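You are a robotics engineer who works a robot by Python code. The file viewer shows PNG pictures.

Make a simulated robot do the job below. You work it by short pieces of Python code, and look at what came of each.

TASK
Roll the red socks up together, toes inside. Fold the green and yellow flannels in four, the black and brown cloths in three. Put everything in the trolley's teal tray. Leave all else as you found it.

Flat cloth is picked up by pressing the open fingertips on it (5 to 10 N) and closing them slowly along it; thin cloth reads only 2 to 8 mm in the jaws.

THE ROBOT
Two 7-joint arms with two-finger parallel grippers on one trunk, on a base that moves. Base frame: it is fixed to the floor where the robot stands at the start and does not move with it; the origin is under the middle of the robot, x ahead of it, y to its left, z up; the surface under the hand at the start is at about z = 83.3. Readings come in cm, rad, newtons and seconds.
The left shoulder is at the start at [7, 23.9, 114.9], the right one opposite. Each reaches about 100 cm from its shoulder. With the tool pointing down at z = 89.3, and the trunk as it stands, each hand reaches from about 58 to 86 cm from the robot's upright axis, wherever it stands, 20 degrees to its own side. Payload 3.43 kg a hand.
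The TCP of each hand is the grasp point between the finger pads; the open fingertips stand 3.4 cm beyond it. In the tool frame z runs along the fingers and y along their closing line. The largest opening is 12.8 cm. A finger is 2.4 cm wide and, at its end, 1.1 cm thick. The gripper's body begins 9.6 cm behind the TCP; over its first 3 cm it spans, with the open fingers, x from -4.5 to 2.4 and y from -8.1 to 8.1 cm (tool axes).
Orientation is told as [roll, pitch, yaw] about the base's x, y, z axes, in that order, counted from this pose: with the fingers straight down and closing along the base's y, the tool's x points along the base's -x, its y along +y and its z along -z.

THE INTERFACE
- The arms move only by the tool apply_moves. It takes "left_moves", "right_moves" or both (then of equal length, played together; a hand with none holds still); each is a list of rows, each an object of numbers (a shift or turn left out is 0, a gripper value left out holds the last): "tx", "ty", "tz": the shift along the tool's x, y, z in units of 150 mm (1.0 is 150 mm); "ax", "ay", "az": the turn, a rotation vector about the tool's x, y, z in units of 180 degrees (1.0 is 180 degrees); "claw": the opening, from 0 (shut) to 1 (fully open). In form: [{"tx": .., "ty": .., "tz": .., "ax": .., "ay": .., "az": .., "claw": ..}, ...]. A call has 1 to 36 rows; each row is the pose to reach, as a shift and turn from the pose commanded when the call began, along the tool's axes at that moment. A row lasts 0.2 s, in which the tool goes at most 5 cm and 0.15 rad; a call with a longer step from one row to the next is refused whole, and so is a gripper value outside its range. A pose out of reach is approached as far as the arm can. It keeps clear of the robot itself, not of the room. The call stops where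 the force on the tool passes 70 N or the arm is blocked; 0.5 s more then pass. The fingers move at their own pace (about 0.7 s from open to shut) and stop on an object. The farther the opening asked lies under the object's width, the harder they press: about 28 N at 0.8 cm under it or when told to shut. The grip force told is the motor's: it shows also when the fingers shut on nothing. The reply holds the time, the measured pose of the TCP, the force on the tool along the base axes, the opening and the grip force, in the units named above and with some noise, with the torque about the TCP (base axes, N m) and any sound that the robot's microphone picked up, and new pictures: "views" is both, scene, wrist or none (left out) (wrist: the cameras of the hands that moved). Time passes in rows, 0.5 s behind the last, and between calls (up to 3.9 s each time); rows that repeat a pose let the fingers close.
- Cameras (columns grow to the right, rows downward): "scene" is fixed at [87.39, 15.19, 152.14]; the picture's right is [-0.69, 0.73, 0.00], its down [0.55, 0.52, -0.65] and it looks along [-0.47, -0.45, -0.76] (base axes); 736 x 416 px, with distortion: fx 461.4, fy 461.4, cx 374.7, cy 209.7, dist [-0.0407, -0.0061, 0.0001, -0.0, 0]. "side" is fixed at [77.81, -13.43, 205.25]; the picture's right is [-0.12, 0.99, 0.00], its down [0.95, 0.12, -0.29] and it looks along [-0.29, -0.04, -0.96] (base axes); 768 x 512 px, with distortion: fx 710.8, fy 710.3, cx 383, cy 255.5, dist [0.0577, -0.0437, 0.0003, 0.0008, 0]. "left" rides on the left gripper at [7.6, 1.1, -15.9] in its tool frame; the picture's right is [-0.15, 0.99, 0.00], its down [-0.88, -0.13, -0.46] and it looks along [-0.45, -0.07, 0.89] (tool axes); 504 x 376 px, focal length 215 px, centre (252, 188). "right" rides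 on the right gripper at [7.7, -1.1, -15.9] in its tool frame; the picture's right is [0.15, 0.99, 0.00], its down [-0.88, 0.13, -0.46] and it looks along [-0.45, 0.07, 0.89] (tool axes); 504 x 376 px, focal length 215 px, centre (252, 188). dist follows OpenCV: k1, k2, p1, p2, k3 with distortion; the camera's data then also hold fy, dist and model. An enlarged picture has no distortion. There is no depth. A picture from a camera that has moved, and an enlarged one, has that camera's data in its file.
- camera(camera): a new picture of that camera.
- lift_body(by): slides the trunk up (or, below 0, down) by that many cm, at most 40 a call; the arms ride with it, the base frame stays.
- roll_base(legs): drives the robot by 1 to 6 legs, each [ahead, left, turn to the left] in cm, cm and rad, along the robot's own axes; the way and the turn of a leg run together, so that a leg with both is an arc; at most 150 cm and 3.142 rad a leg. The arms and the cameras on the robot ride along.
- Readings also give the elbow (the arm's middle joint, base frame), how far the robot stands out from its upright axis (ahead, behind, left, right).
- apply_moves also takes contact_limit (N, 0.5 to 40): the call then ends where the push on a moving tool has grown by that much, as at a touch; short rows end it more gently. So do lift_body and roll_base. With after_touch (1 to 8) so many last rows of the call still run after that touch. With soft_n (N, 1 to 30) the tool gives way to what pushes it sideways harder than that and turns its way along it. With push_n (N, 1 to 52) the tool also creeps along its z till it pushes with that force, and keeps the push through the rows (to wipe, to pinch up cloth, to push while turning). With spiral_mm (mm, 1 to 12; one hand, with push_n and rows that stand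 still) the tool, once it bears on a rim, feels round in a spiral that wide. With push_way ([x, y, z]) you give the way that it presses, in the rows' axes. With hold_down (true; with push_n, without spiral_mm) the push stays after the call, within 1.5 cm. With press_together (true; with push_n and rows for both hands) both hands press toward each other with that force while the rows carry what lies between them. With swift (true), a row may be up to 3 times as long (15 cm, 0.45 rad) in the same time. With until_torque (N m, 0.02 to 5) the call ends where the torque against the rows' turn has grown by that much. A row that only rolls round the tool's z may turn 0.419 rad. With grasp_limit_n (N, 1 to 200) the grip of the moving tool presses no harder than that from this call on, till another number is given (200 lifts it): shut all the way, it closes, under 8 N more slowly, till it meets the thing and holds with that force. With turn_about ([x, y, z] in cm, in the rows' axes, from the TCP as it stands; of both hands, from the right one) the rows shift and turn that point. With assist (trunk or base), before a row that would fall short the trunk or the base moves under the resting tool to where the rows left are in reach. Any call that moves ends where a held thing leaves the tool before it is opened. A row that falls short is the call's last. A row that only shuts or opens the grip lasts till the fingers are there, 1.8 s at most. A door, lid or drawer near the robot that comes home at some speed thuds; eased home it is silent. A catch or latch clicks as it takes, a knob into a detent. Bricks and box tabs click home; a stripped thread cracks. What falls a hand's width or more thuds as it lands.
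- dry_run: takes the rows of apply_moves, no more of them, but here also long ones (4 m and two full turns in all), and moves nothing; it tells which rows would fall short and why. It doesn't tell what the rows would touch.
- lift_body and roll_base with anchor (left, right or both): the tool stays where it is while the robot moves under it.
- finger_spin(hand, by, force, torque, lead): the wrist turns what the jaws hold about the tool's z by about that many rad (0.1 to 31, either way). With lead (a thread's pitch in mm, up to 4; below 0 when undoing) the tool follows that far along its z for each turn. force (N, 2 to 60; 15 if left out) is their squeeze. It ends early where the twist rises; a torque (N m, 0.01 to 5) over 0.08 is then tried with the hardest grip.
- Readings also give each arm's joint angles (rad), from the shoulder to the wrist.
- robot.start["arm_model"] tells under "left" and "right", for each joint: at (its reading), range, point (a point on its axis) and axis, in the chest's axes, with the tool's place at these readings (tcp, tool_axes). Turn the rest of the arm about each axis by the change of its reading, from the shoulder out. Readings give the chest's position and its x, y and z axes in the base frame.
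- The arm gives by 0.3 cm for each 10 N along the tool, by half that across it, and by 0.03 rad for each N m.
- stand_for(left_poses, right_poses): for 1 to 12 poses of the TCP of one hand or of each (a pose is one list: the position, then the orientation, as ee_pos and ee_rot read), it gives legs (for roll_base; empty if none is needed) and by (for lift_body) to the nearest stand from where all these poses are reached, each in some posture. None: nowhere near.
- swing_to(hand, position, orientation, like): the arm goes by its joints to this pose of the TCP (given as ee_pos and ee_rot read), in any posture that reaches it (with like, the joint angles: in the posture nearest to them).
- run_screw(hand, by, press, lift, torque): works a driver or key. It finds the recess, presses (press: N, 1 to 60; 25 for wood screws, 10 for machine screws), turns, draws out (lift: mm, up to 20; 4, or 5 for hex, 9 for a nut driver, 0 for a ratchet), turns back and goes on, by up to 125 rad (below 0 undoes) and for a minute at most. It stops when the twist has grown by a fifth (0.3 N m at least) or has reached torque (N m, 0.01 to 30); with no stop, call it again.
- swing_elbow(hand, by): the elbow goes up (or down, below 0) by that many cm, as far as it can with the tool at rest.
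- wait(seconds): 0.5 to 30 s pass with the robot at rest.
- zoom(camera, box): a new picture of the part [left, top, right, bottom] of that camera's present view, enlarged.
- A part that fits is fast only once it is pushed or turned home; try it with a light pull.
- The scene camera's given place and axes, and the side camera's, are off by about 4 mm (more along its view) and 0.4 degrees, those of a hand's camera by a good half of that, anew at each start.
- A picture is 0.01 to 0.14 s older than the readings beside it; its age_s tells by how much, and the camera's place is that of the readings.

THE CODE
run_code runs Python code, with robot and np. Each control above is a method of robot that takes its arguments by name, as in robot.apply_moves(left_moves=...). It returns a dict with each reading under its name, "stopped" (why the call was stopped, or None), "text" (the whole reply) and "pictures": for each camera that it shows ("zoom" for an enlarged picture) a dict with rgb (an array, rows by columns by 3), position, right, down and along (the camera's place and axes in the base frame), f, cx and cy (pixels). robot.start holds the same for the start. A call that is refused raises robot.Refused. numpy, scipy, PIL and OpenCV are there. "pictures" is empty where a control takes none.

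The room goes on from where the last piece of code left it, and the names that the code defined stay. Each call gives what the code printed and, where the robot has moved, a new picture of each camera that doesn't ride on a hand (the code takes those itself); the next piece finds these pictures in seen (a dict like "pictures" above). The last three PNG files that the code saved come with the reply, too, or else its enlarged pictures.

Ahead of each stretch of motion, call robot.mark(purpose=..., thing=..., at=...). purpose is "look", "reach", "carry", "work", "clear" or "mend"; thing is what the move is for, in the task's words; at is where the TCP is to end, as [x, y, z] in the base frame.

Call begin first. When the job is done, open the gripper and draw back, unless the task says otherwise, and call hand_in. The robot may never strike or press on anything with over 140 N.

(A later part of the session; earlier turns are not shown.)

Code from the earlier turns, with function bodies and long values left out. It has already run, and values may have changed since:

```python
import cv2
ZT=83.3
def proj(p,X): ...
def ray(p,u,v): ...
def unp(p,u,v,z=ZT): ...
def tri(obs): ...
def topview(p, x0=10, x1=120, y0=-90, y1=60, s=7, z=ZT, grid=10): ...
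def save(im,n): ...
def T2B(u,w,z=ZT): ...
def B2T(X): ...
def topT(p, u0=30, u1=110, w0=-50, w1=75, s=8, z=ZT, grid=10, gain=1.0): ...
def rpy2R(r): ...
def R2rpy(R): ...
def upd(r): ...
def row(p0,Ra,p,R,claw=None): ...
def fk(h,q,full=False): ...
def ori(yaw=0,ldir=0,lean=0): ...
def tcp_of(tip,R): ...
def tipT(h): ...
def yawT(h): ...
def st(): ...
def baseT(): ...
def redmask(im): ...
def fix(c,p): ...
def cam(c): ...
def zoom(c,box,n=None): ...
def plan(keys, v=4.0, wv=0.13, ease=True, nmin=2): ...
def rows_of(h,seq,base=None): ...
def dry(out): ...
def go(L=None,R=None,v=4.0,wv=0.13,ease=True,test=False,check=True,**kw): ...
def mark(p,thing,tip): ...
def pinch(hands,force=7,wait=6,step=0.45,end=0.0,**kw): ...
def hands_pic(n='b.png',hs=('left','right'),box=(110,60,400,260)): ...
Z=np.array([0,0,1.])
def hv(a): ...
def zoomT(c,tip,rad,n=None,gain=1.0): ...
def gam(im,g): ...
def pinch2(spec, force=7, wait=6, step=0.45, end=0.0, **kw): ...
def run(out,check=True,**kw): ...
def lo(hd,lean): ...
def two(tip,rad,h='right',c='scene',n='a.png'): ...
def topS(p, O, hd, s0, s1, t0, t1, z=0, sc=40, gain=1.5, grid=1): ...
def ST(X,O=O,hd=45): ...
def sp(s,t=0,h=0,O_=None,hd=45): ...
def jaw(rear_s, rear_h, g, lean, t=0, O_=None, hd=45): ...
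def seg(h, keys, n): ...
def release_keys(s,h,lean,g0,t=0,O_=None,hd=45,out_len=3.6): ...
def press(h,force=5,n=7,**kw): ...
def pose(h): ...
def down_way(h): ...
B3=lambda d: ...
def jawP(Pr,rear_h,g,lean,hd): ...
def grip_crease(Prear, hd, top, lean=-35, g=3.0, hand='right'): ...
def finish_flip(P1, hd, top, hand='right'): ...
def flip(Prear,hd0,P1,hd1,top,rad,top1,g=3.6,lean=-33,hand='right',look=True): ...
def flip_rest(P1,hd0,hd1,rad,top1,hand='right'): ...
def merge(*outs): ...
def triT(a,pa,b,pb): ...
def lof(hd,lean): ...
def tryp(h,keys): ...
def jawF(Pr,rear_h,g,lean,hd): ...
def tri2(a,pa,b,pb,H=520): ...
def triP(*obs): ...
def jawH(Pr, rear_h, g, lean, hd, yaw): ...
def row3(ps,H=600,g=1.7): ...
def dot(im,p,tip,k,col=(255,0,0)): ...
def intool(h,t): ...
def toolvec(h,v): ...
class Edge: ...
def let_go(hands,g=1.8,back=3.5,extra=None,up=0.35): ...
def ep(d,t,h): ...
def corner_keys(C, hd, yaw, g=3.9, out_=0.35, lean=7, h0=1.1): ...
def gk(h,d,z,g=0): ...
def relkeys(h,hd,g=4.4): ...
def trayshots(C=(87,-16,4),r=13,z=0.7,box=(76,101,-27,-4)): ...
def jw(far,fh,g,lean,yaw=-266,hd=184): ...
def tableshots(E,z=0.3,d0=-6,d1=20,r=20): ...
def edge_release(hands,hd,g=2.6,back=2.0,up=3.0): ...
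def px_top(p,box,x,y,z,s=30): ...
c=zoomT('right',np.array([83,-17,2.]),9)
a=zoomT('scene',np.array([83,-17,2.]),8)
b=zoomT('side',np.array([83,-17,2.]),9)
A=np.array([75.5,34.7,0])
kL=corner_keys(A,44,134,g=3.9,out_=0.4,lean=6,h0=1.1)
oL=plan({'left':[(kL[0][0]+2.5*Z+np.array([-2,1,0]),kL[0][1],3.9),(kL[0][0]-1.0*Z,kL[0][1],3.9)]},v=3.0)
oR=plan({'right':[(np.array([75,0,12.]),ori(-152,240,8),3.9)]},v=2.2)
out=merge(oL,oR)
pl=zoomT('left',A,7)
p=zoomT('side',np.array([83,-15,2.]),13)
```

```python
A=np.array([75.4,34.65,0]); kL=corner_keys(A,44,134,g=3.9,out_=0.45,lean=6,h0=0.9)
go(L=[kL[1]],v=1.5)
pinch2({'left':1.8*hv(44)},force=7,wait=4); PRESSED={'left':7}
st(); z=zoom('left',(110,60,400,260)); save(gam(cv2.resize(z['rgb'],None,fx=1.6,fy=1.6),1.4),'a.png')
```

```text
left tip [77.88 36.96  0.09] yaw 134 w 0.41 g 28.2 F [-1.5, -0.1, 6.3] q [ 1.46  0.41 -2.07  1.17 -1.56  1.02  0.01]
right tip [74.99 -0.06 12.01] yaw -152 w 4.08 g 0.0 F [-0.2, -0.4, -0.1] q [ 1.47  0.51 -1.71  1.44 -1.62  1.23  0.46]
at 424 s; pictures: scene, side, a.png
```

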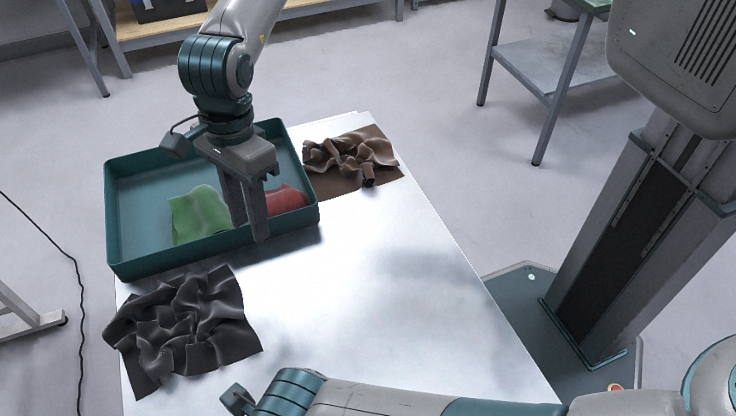

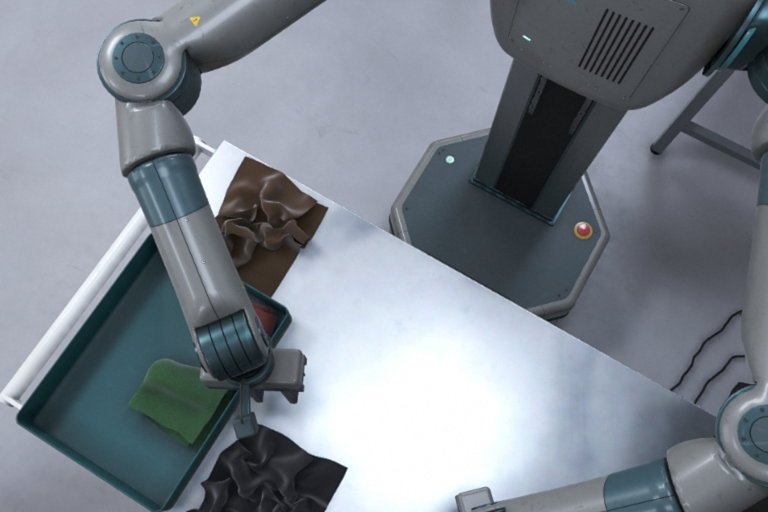

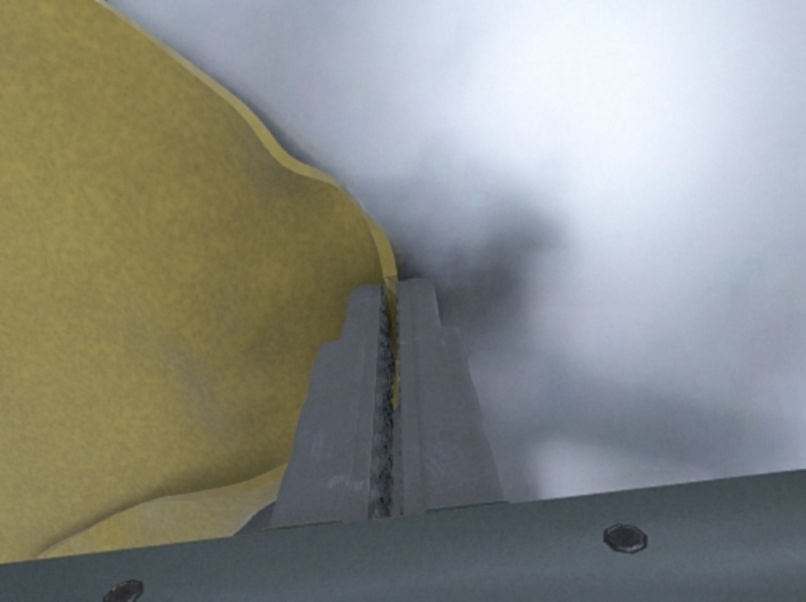

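```python
KL=[(np.array([75.5,36.0,2.2]),ori(132,222,6),0),(np.array([63,32.5,2.5]),ori(123,213,6),0),(np.array([51,29.5,2.0]),ori(116,206,6),0)]
oL=plan({'left':KL},v=[2,3.2,3.2])
mark('carry','yellow flannel',KL[-1][0])
run(oL); PRESSED={}; st()
p=cam('side'); q=cam('scene'); r=cam('right'); save(np.hstack([topT(x,44,90,8,56,s=13,z=ZT+0.3,grid=5,gain=1.3) for x in(p,q,r)]),'a.png')
```

```text
left tip [50.97 29.65  1.9 ] yaw 116 w 0.41 g 27.7 F [0.6, 0.1, -0.4] q [ 1.53  0.53 -2.2   2.15 -2.09  1.12  0.67]
right tip [75.04 -0.03 12.  ] yaw -152 w 4.08 g 0.1 F [-0.5, -0.4, -0.3] q [ 1.48  0.51 -1.71  1.44 -1.62  1.23  0.46]
at 427 s; pictures: scene, side, a.png
```

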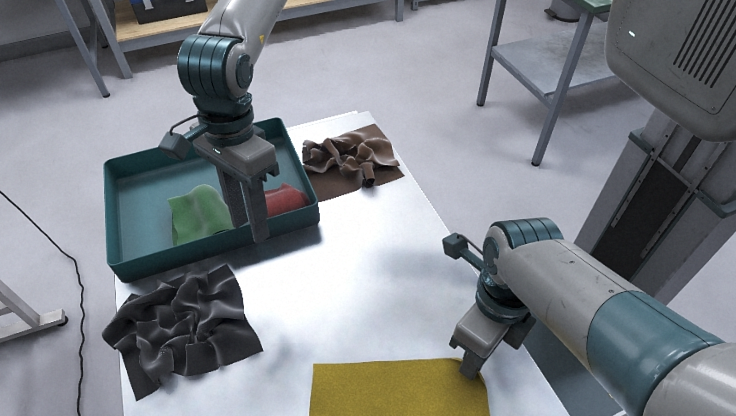

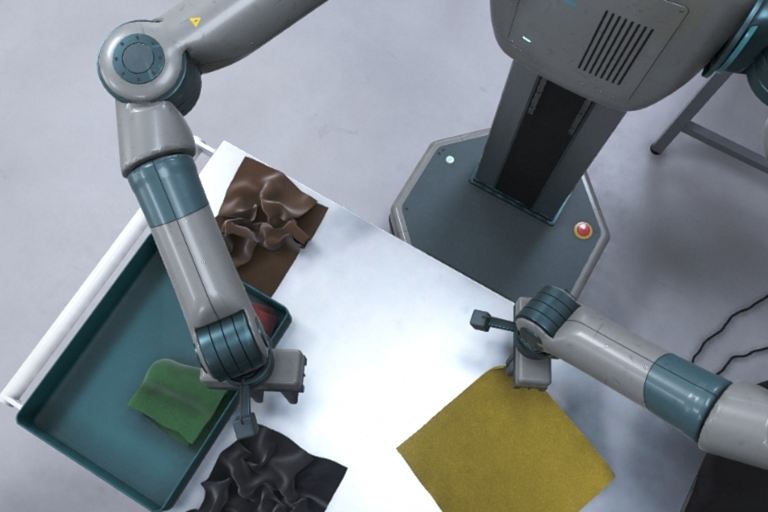

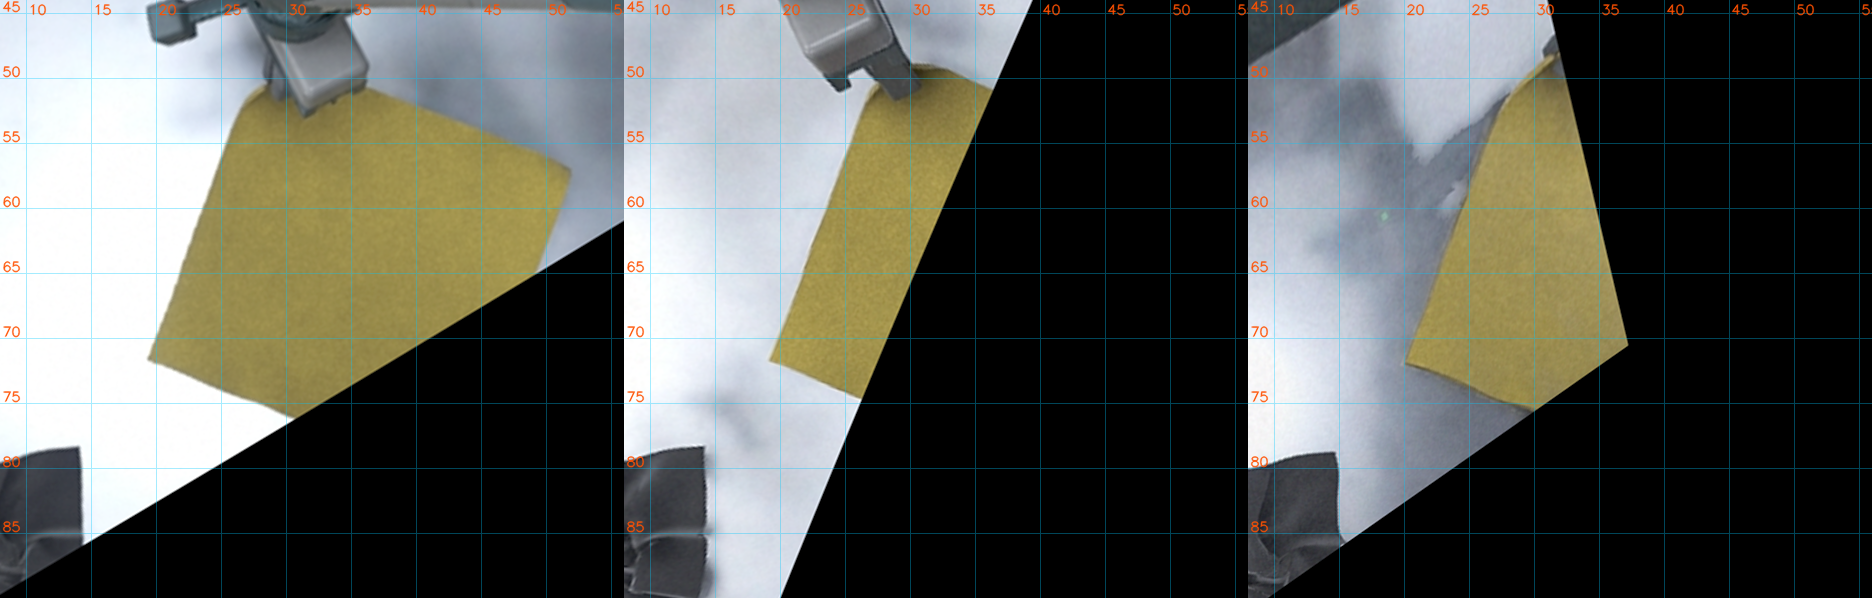

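```python
D=np.array([71.7,19.3,0]); kR=corner_keys(D,114,-156,g=3.9,out_=0.5,lean=6,h0=0.9)
mark('reach','yellow flannel',kR[1][0])
go(R=[(np.array([72.5,14.5,7.]),ori(-155,285,6),3.9),(kR[0][0]-1*Z,kR[0][1],3.9),kR[1]],v=[3,2.5,1.5])
z0=zoom('right',(110,60,400,260))
pinch2({'right':1.8*hv(114)},force=7,wait=4); PRESSED={'right':7}
st(); z=zoom('right',(110,60,400,260)); save(row3([z0,z],520,1.4),'a.png'); print(np.linalg.norm((tipT('left')-tipT('right'))[:2]))
```

```text
left tip [50.92 29.71  1.93] yaw 116 w 0.41 g 27.9 F [1.0, -0.1, -0.7] q [ 1.53  0.53 -2.2   2.15 -2.09  1.12  0.67]
right tip [70.31 22.4   0.13] yaw -156 w 0.38 g 28.0 F [-0.2, -1.1, 6.8] q [ 1.29  0.01 -1.74  1.03 -1.64  1.21  0.61]
20.718355987387124
at 433 s; pictures: scene, side, a.png
```

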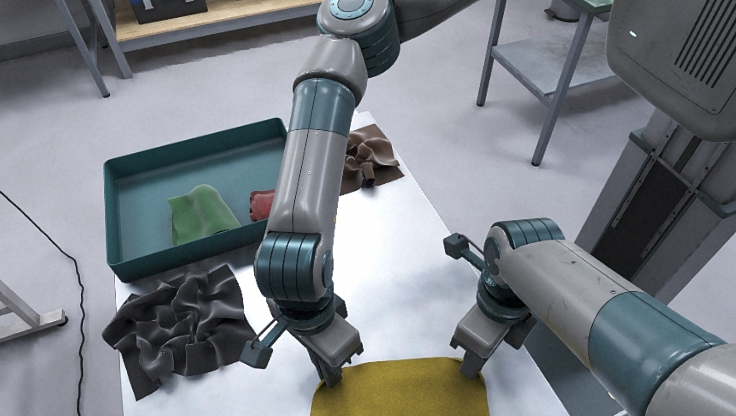

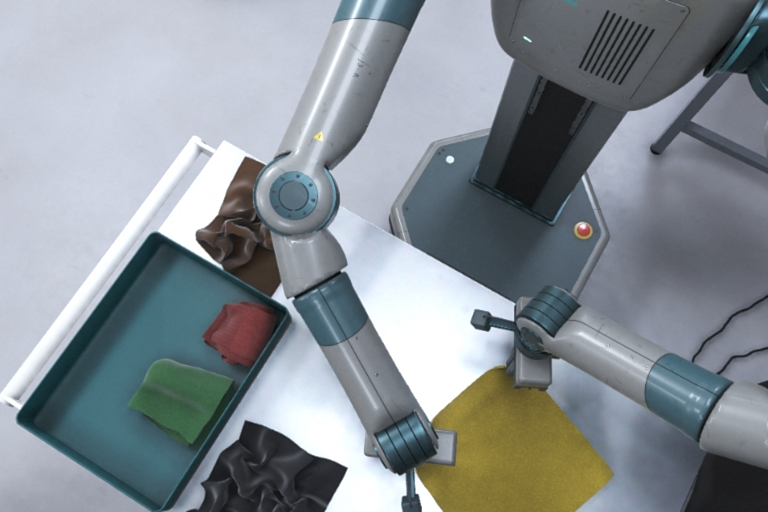

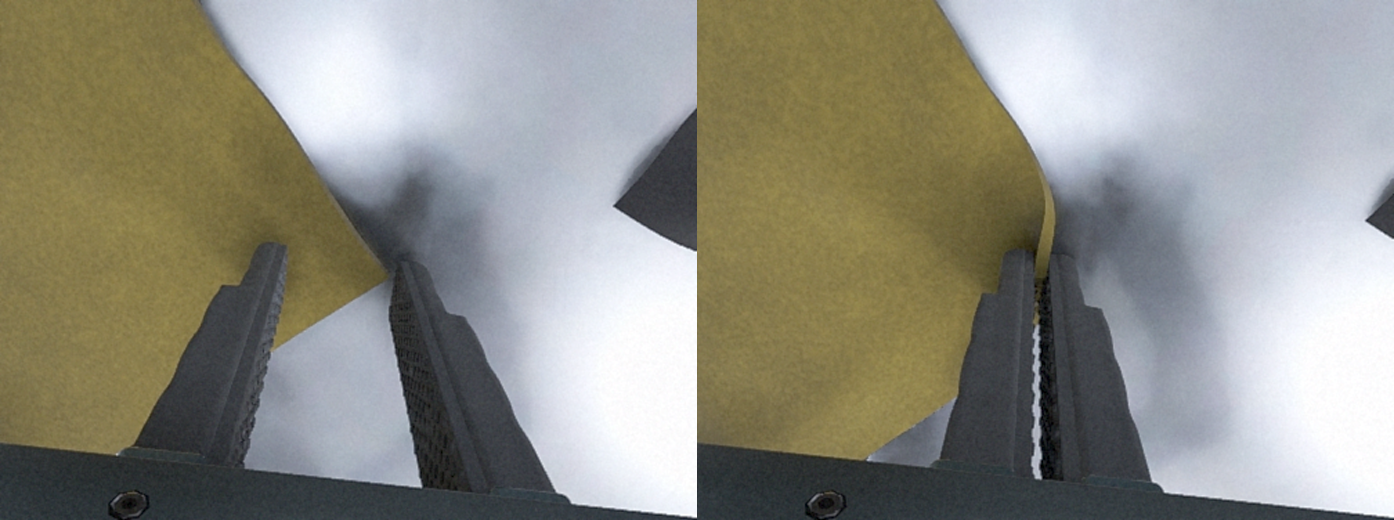

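```python
def pair(c,hd,half,z,g=0,dz=0,lean=6,yl=45,yr=-225):
    c=np.array([c[0],c[1],0.]); e=hv(hd+90)
    return (c+half*e+(z+dz)*Z,ori(hd+yl,hd+135,lean),g),(c-half*e+z*Z,ori(hd+yr,hd+225,lean),g)
E=Edge((56.5,15),45,10.3,{'left':0,'right':0},{'left':ori(90,180,6),'right':ori(-180,270,6)})
c0=(tipT('left')+tipT('right'))/2; c1=ep(-3,0,0)
ks=[pair(c0*(1-f)+c1*f,69.4+(45-69.4)*f,10.3,z) for f,z in[(0.08,5),(0.35,14),(0.75,23),(1,26.3)]]
mark('work','yellow flannel',ks[-1][1][0])
go(L=[k[0] for k in ks],R=[k[1] for k in ks],v=[2.2,2.8,2.6,1.8]); PRESSED={}; st()
a=zoomT('scene',ep(-3,0,14),22); b=zoomT('side',ep(-3,0,15),18); save(row3([a,b],600,1.4),'a.png')
```

```text
left tip [47.17 20.04 26.32] yaw 90 w 0.38 g 28.2 F [0.0, 0.2, -1.0] q [ 1.98  0.38 -1.91  2.34 -1.51  1.22  0.32]
right tip [61.58  5.7  26.28] yaw -180 w 0.35 g 28.1 F [0.1, 0.2, -0.8] q [ 1.66  0.54 -1.6   1.88 -1.48  1.47  1.34]
at 438 s; pictures: scene, side, a.png
```

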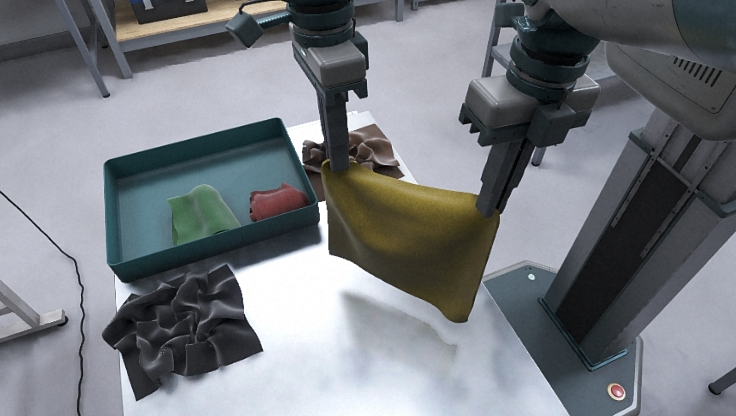

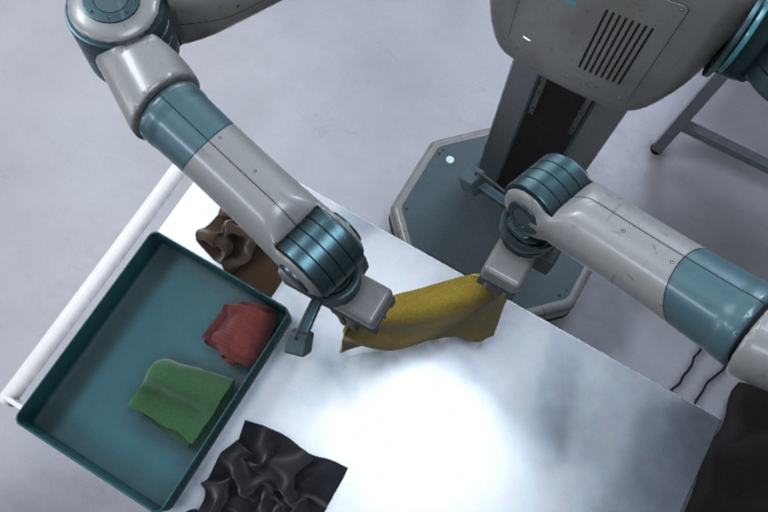

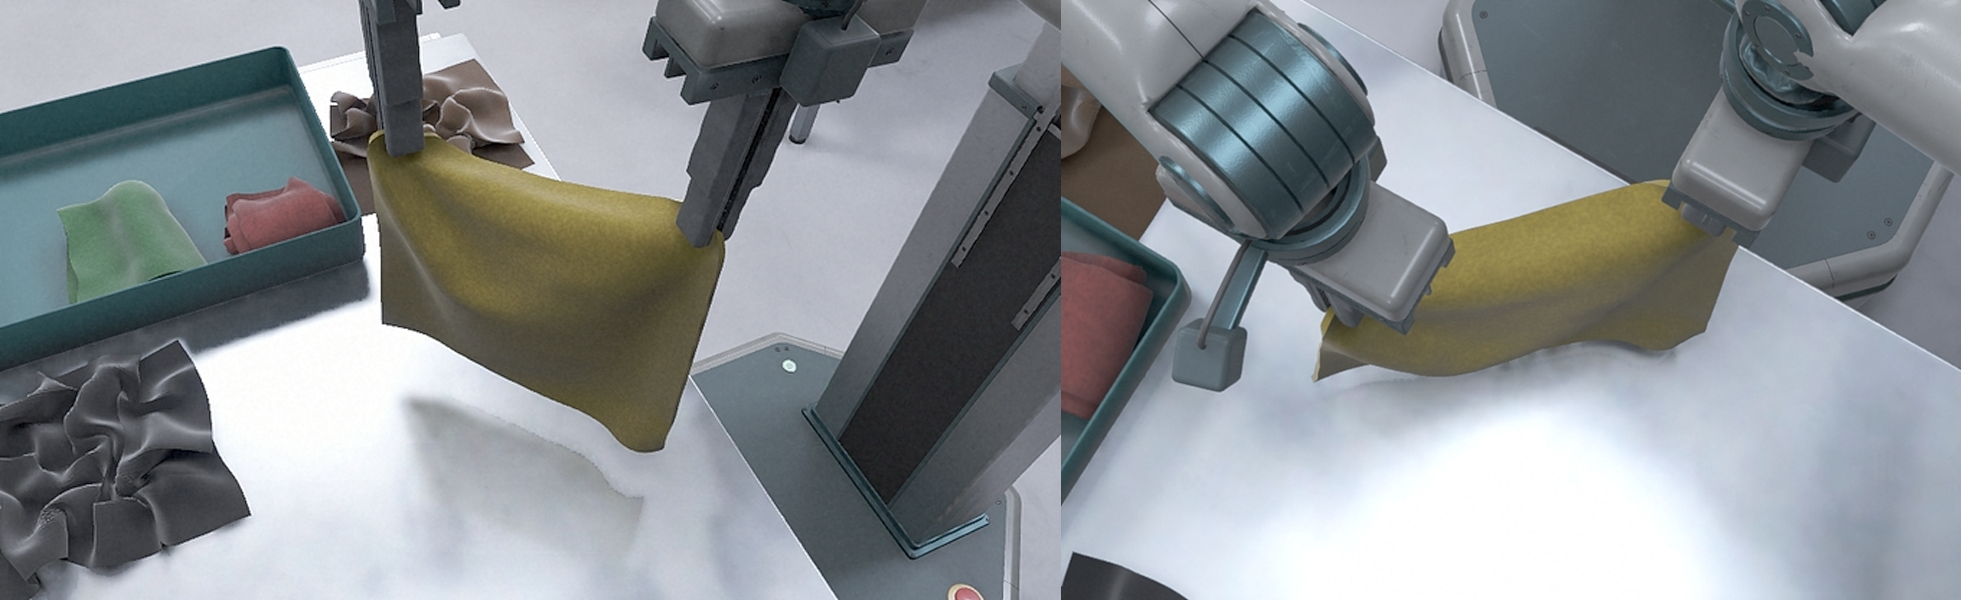

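```python
E.half=10.45
P1s=[(-2.2,22.8,0,0),(2.3,20.8,0,0),(6.8,18.8,0,0),(10.2,14.6,0,0),(12.0,10.3,0,0)]
ks=E.keys(P1s)
mark('work','yellow flannel',ks['right'][-1][0])
go(L=ks['left'],R=ks['right'],v=1.8); st()
a,p,pl,pr=tableshots(E)
```

```text
left tip [57.63 30.89 10.24] yaw 90 w 0.41 g 27.2 F [0.2, -0.8, 0.2] q [ 1.72  0.6  -2.15  2.08 -1.83  1.08 -0.04]
right tip [72.41 16.08 10.25] yaw 180 w 0.35 g 28.4 F [-0.3, 0.7, -0.2] q [ 1.43  0.19 -1.69  1.27 -1.62  1.3   1.1 ]
at 443 s; pictures: scene, side, a.png, b.png
```

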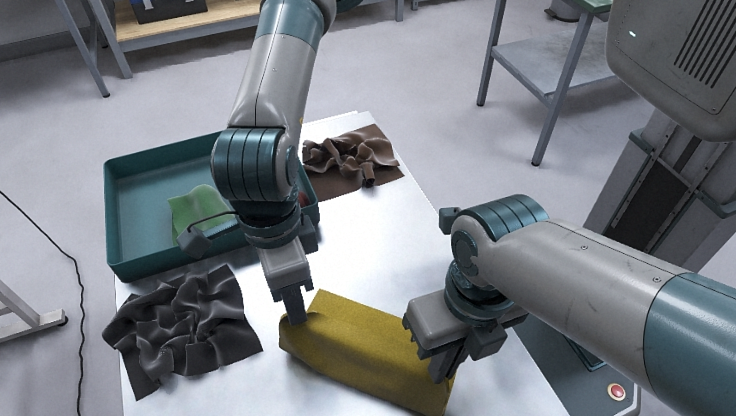

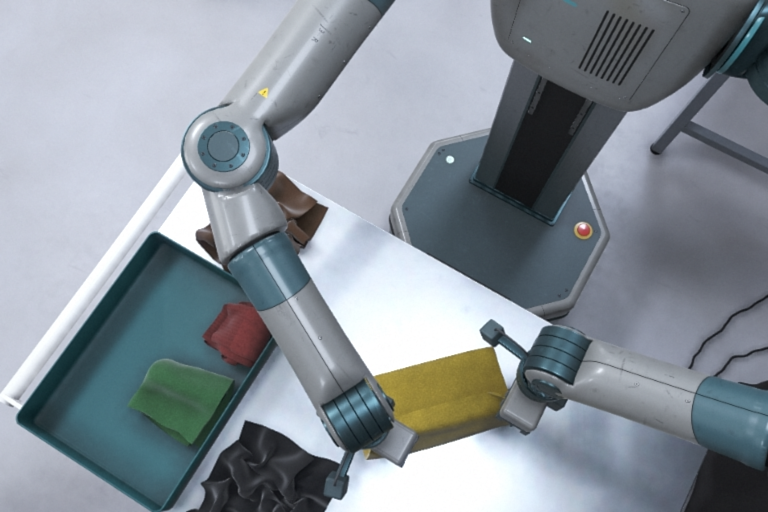

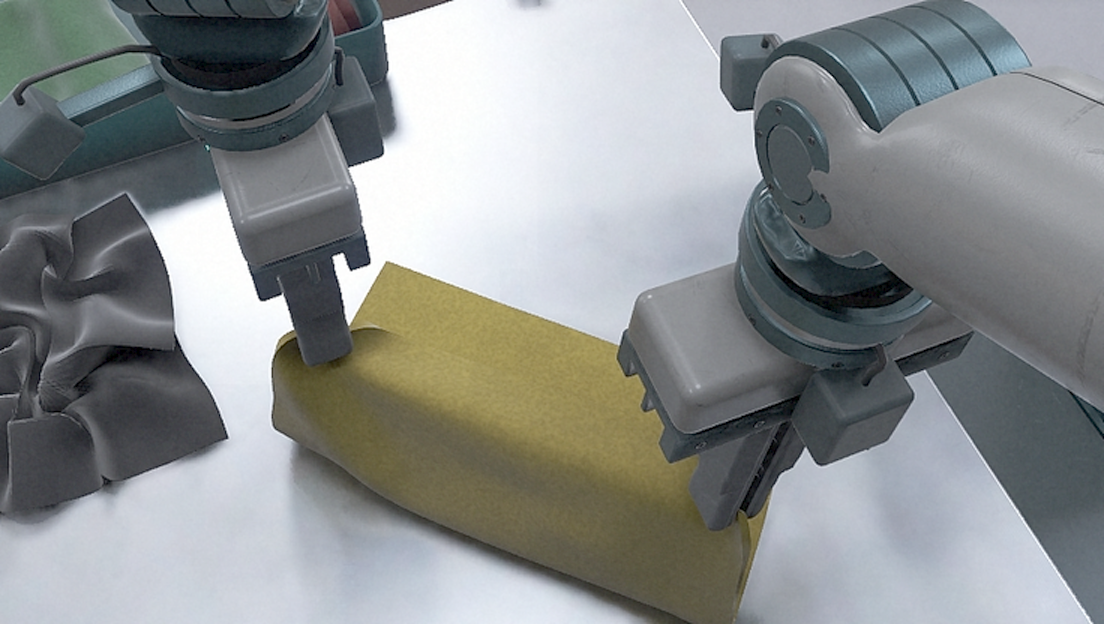

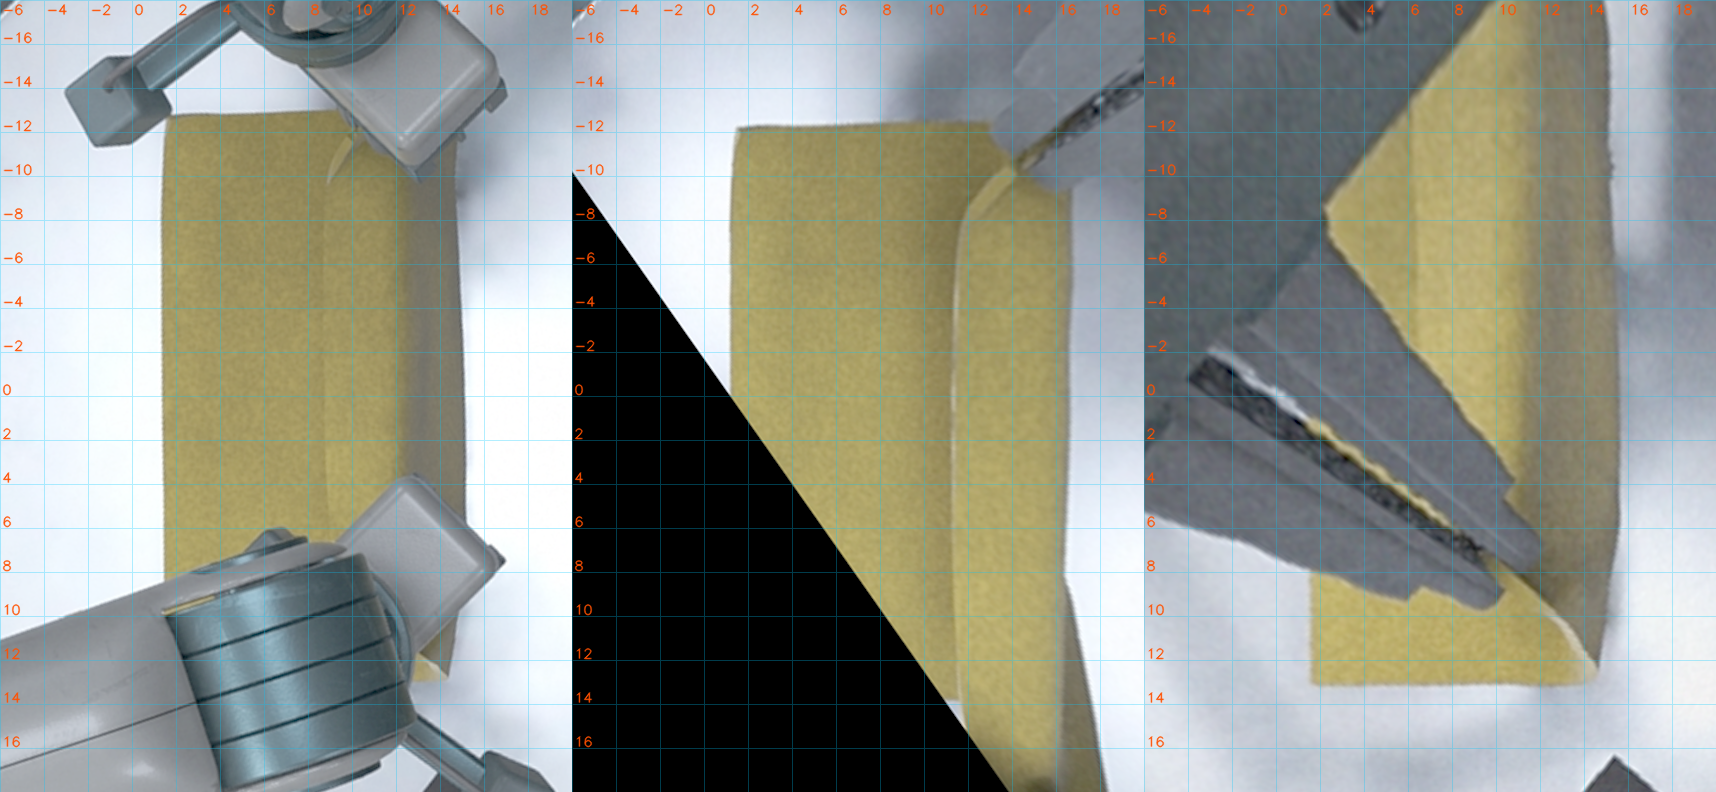

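```python
P2s=[(8.2,8.9,0,0,0,0,-0.1),(5.4,5.9,0,0,0,0,-0.15),(4.3,3.0,0,0,0,0,-0.15),(4.0,1.1,0,0,0,0,-0.15)]
ks=E.keys(P2s)
mark('work','yellow flannel',ks['right'][-1][0])
go(L=ks['left'],R=ks['right'],v=1.9); st()
a,p,pl,pr=tableshots(E,z=0.6); hands_pic('c.png')
```

```text
left tip [52.06 25.03  1.11] yaw 90 w 0.41 g 28.4 F [-0.1, -0.1, 0.7] q [ 1.51  0.44 -2.18  2.09 -2.1   1.08  0.26]
right tip [66.8  10.29  1.09] yaw 180 w 0.35 g 28.4 F [-0.4, 0.7, 0.8] q [ 1.32  0.34 -1.77  1.48 -1.75  1.16  1.18]
at 446 s; pictures: scene, side, a.png, b.png, c.png
```

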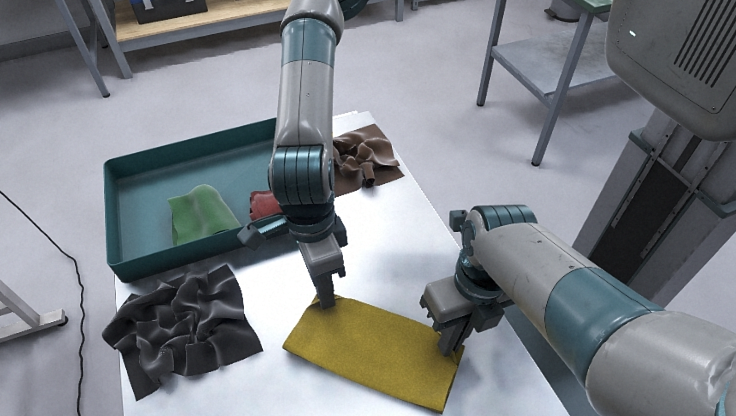

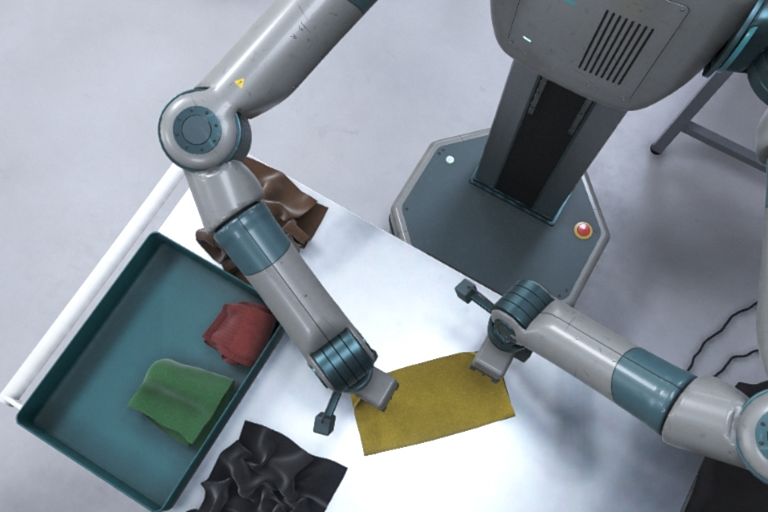

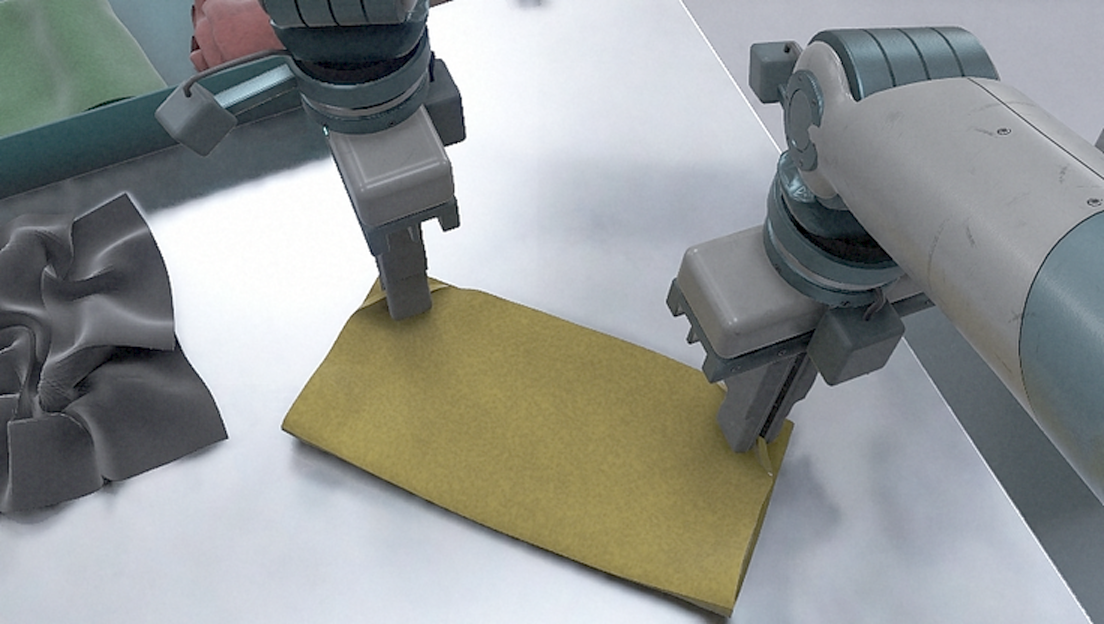

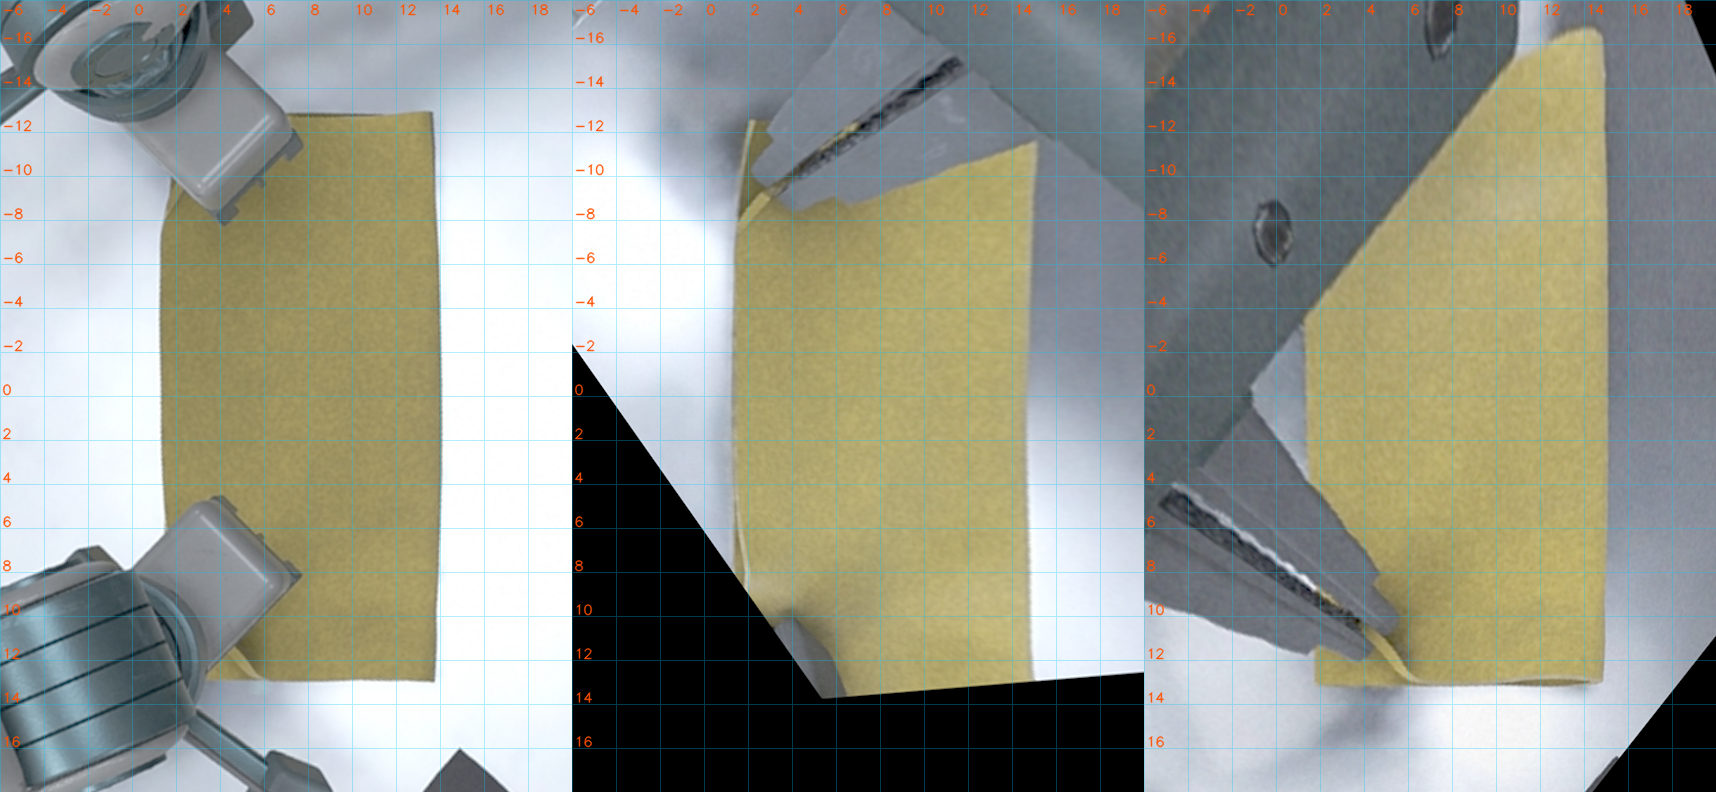

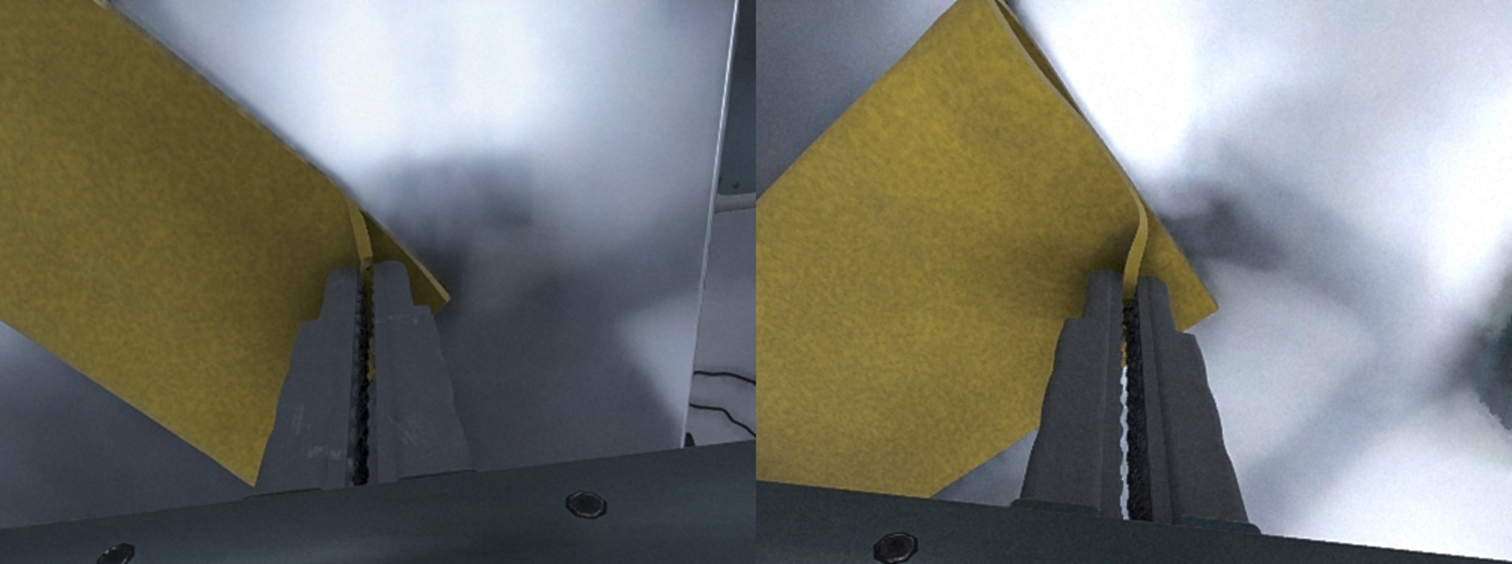

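```python
mark('clear','yellow flannel',tipT('right')-2.2*hv(90))
run({'left':relkeys('left',0,4.2),'right':relkeys('right',90,4.2)})
Pm=ep(7.2,0.1,0); Rm=ori(-135,0,0); tl=tipT('left'); tr=tipT('right')
oL=plan({'left':[(tl+np.array([-0.6,0,3.5]),None,4.2),(np.array([52,33,9.]),ori(92,180,5),4.0),(np.array([58,45,12.]),ori(100,200,5),3.9)]},v=3.5)
oR=plan({'right':[(tr+np.array([0,-0.6,3.2]),None,4.6),(Pm+5.0*Z-1.5*hv(120),ori(-143,270,2),8.2),(Pm+1.9*Z,Rm,8.6)]},v=2.0,wv=0.11)
out=merge(oL,oR); print(len(out['left']),dry(out))
mark('reach','yellow flannel',Pm+1.9*Z)
run(out); st()
a,p,pl,pr=tableshots(E,z=0.6)
```

```text
11 every row is in reach
left tip [58.1  45.03 12.01] yaw 100 w 3.89 g 0.1 F [-0.2, -0.2, -0.6] q [ 1.77  0.92 -2.16  2.07 -1.78  1.13 -0.22]
right tip [61.69 20.1   2.  ] yaw -135 w 8.61 g 0.1 F [0.1, 0.2, 0.0] q [ 1.36  0.1  -1.85  1.47 -1.76  1.25  0.65]
at 450 s; pictures: scene, side, a.png, b.png
```

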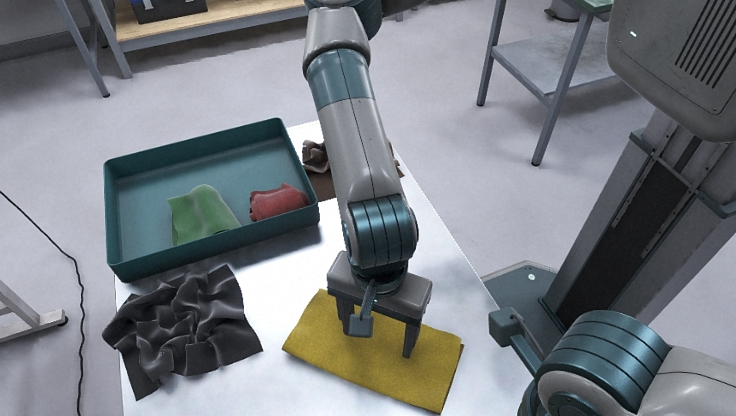

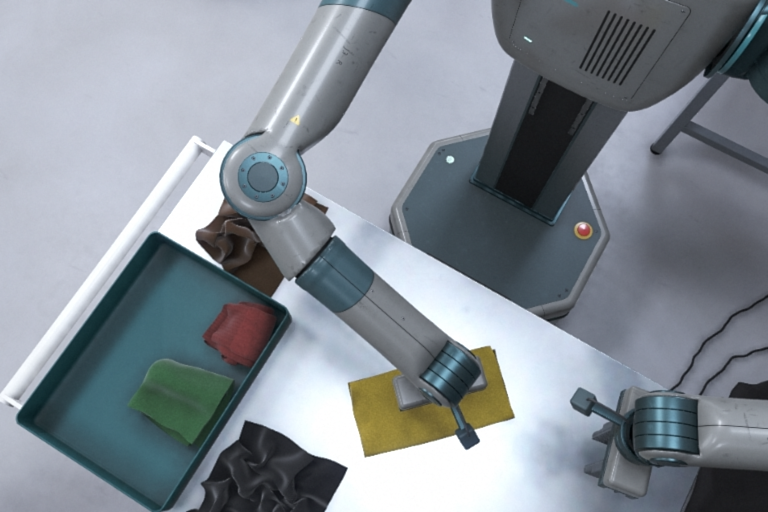

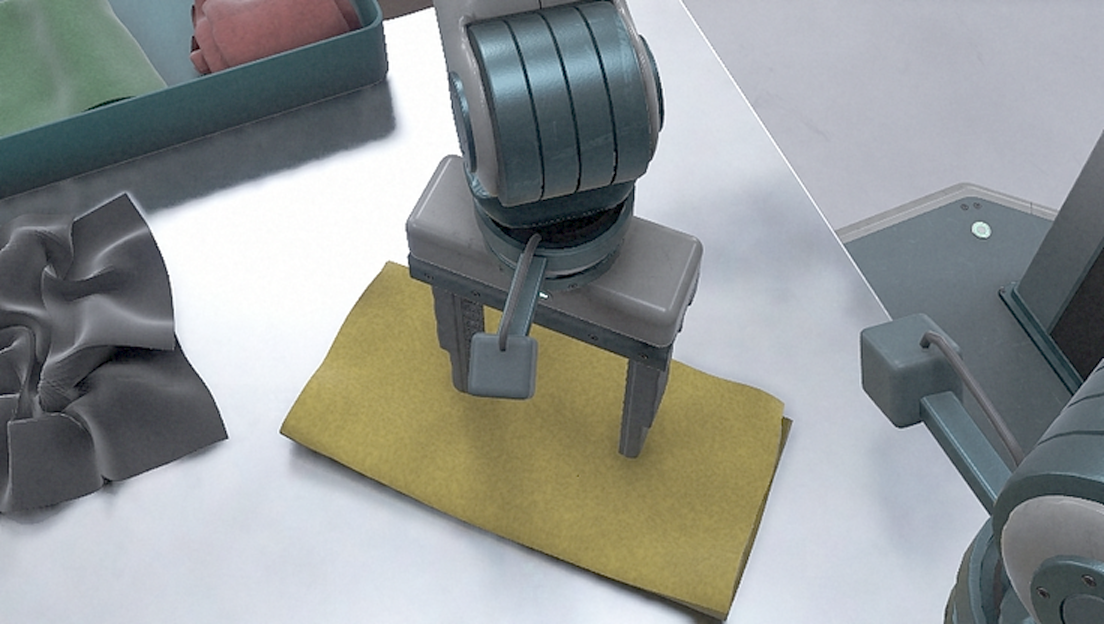

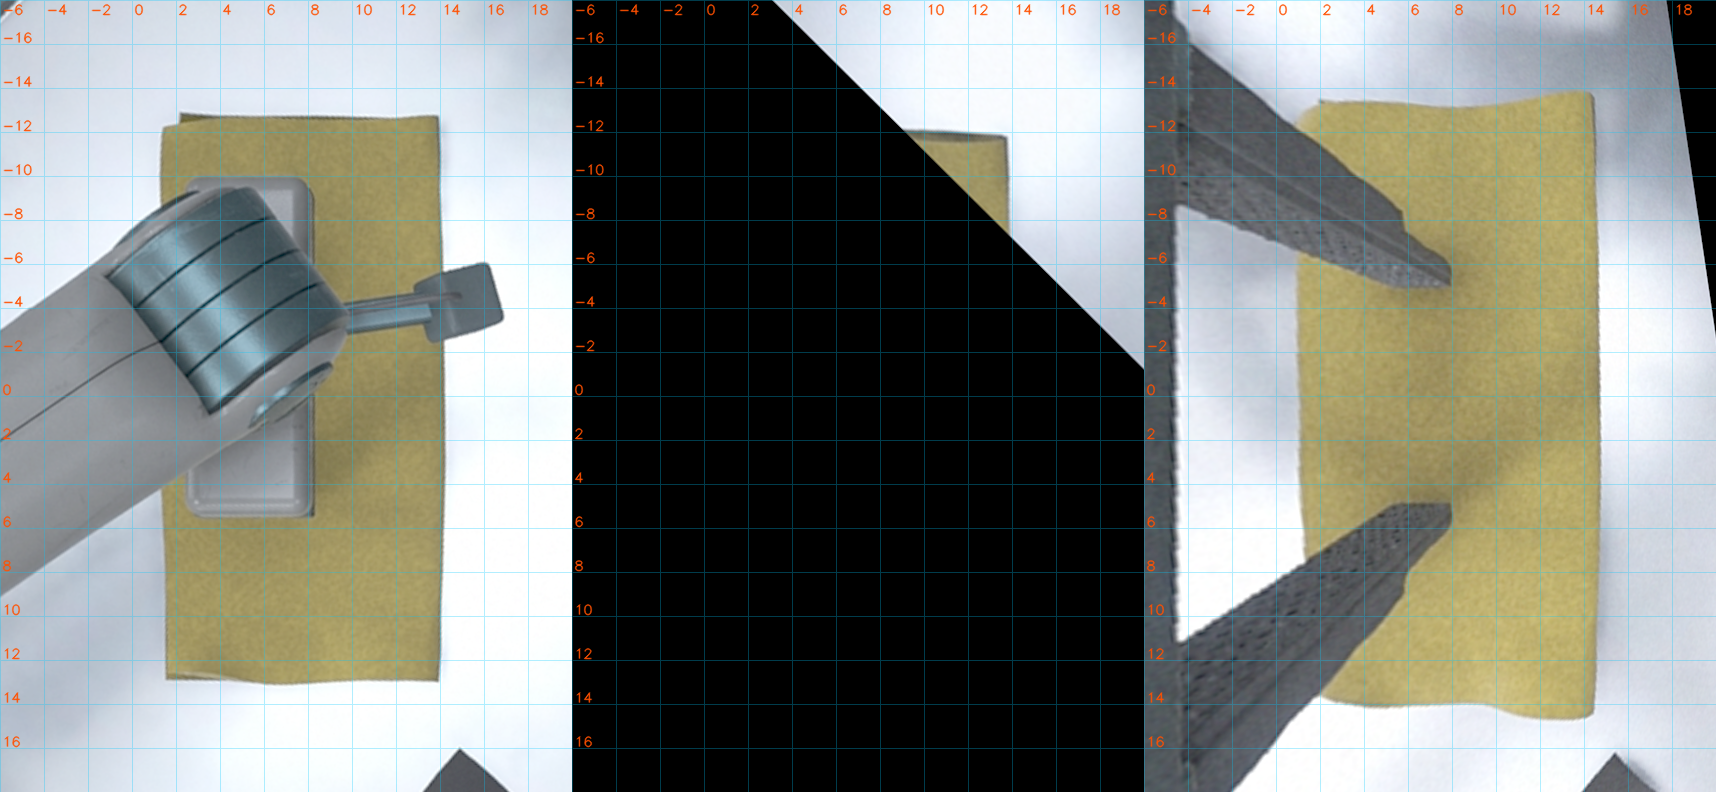

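```python
mark('work','yellow flannel',Pm+0.5*Z)
pinch(['right'],force=9,wait=6,step=0.5); PRESSED={'right':9}
st()
a=zoomT('scene',Pm,15); b=zoomT('side',Pm,15); save(row3([a,b],560,1.3),'a.png'); z=zoom('right',(110,40,400,260)); save(gam(cv2.resize(z['rgb'],None,fx=1.6,fy=1.6),1.3),'b.png')
```

```text
left tip [58.07 45.04 12.01] yaw 100 w 3.89 g 0.1 F [-0.2, 0.0, -0.8] q [ 1.77  0.92 -2.16  2.07 -1.78  1.13 -0.22]
right tip [61.7  20.15  0.45] yaw -135 w 1.13 g 27.4 F [0.7, -0.4, 9.3] q [ 1.34  0.1  -1.86  1.46 -1.78  1.24  0.65]
at 458 s; pictures: scene, side, a.png, b.png
```

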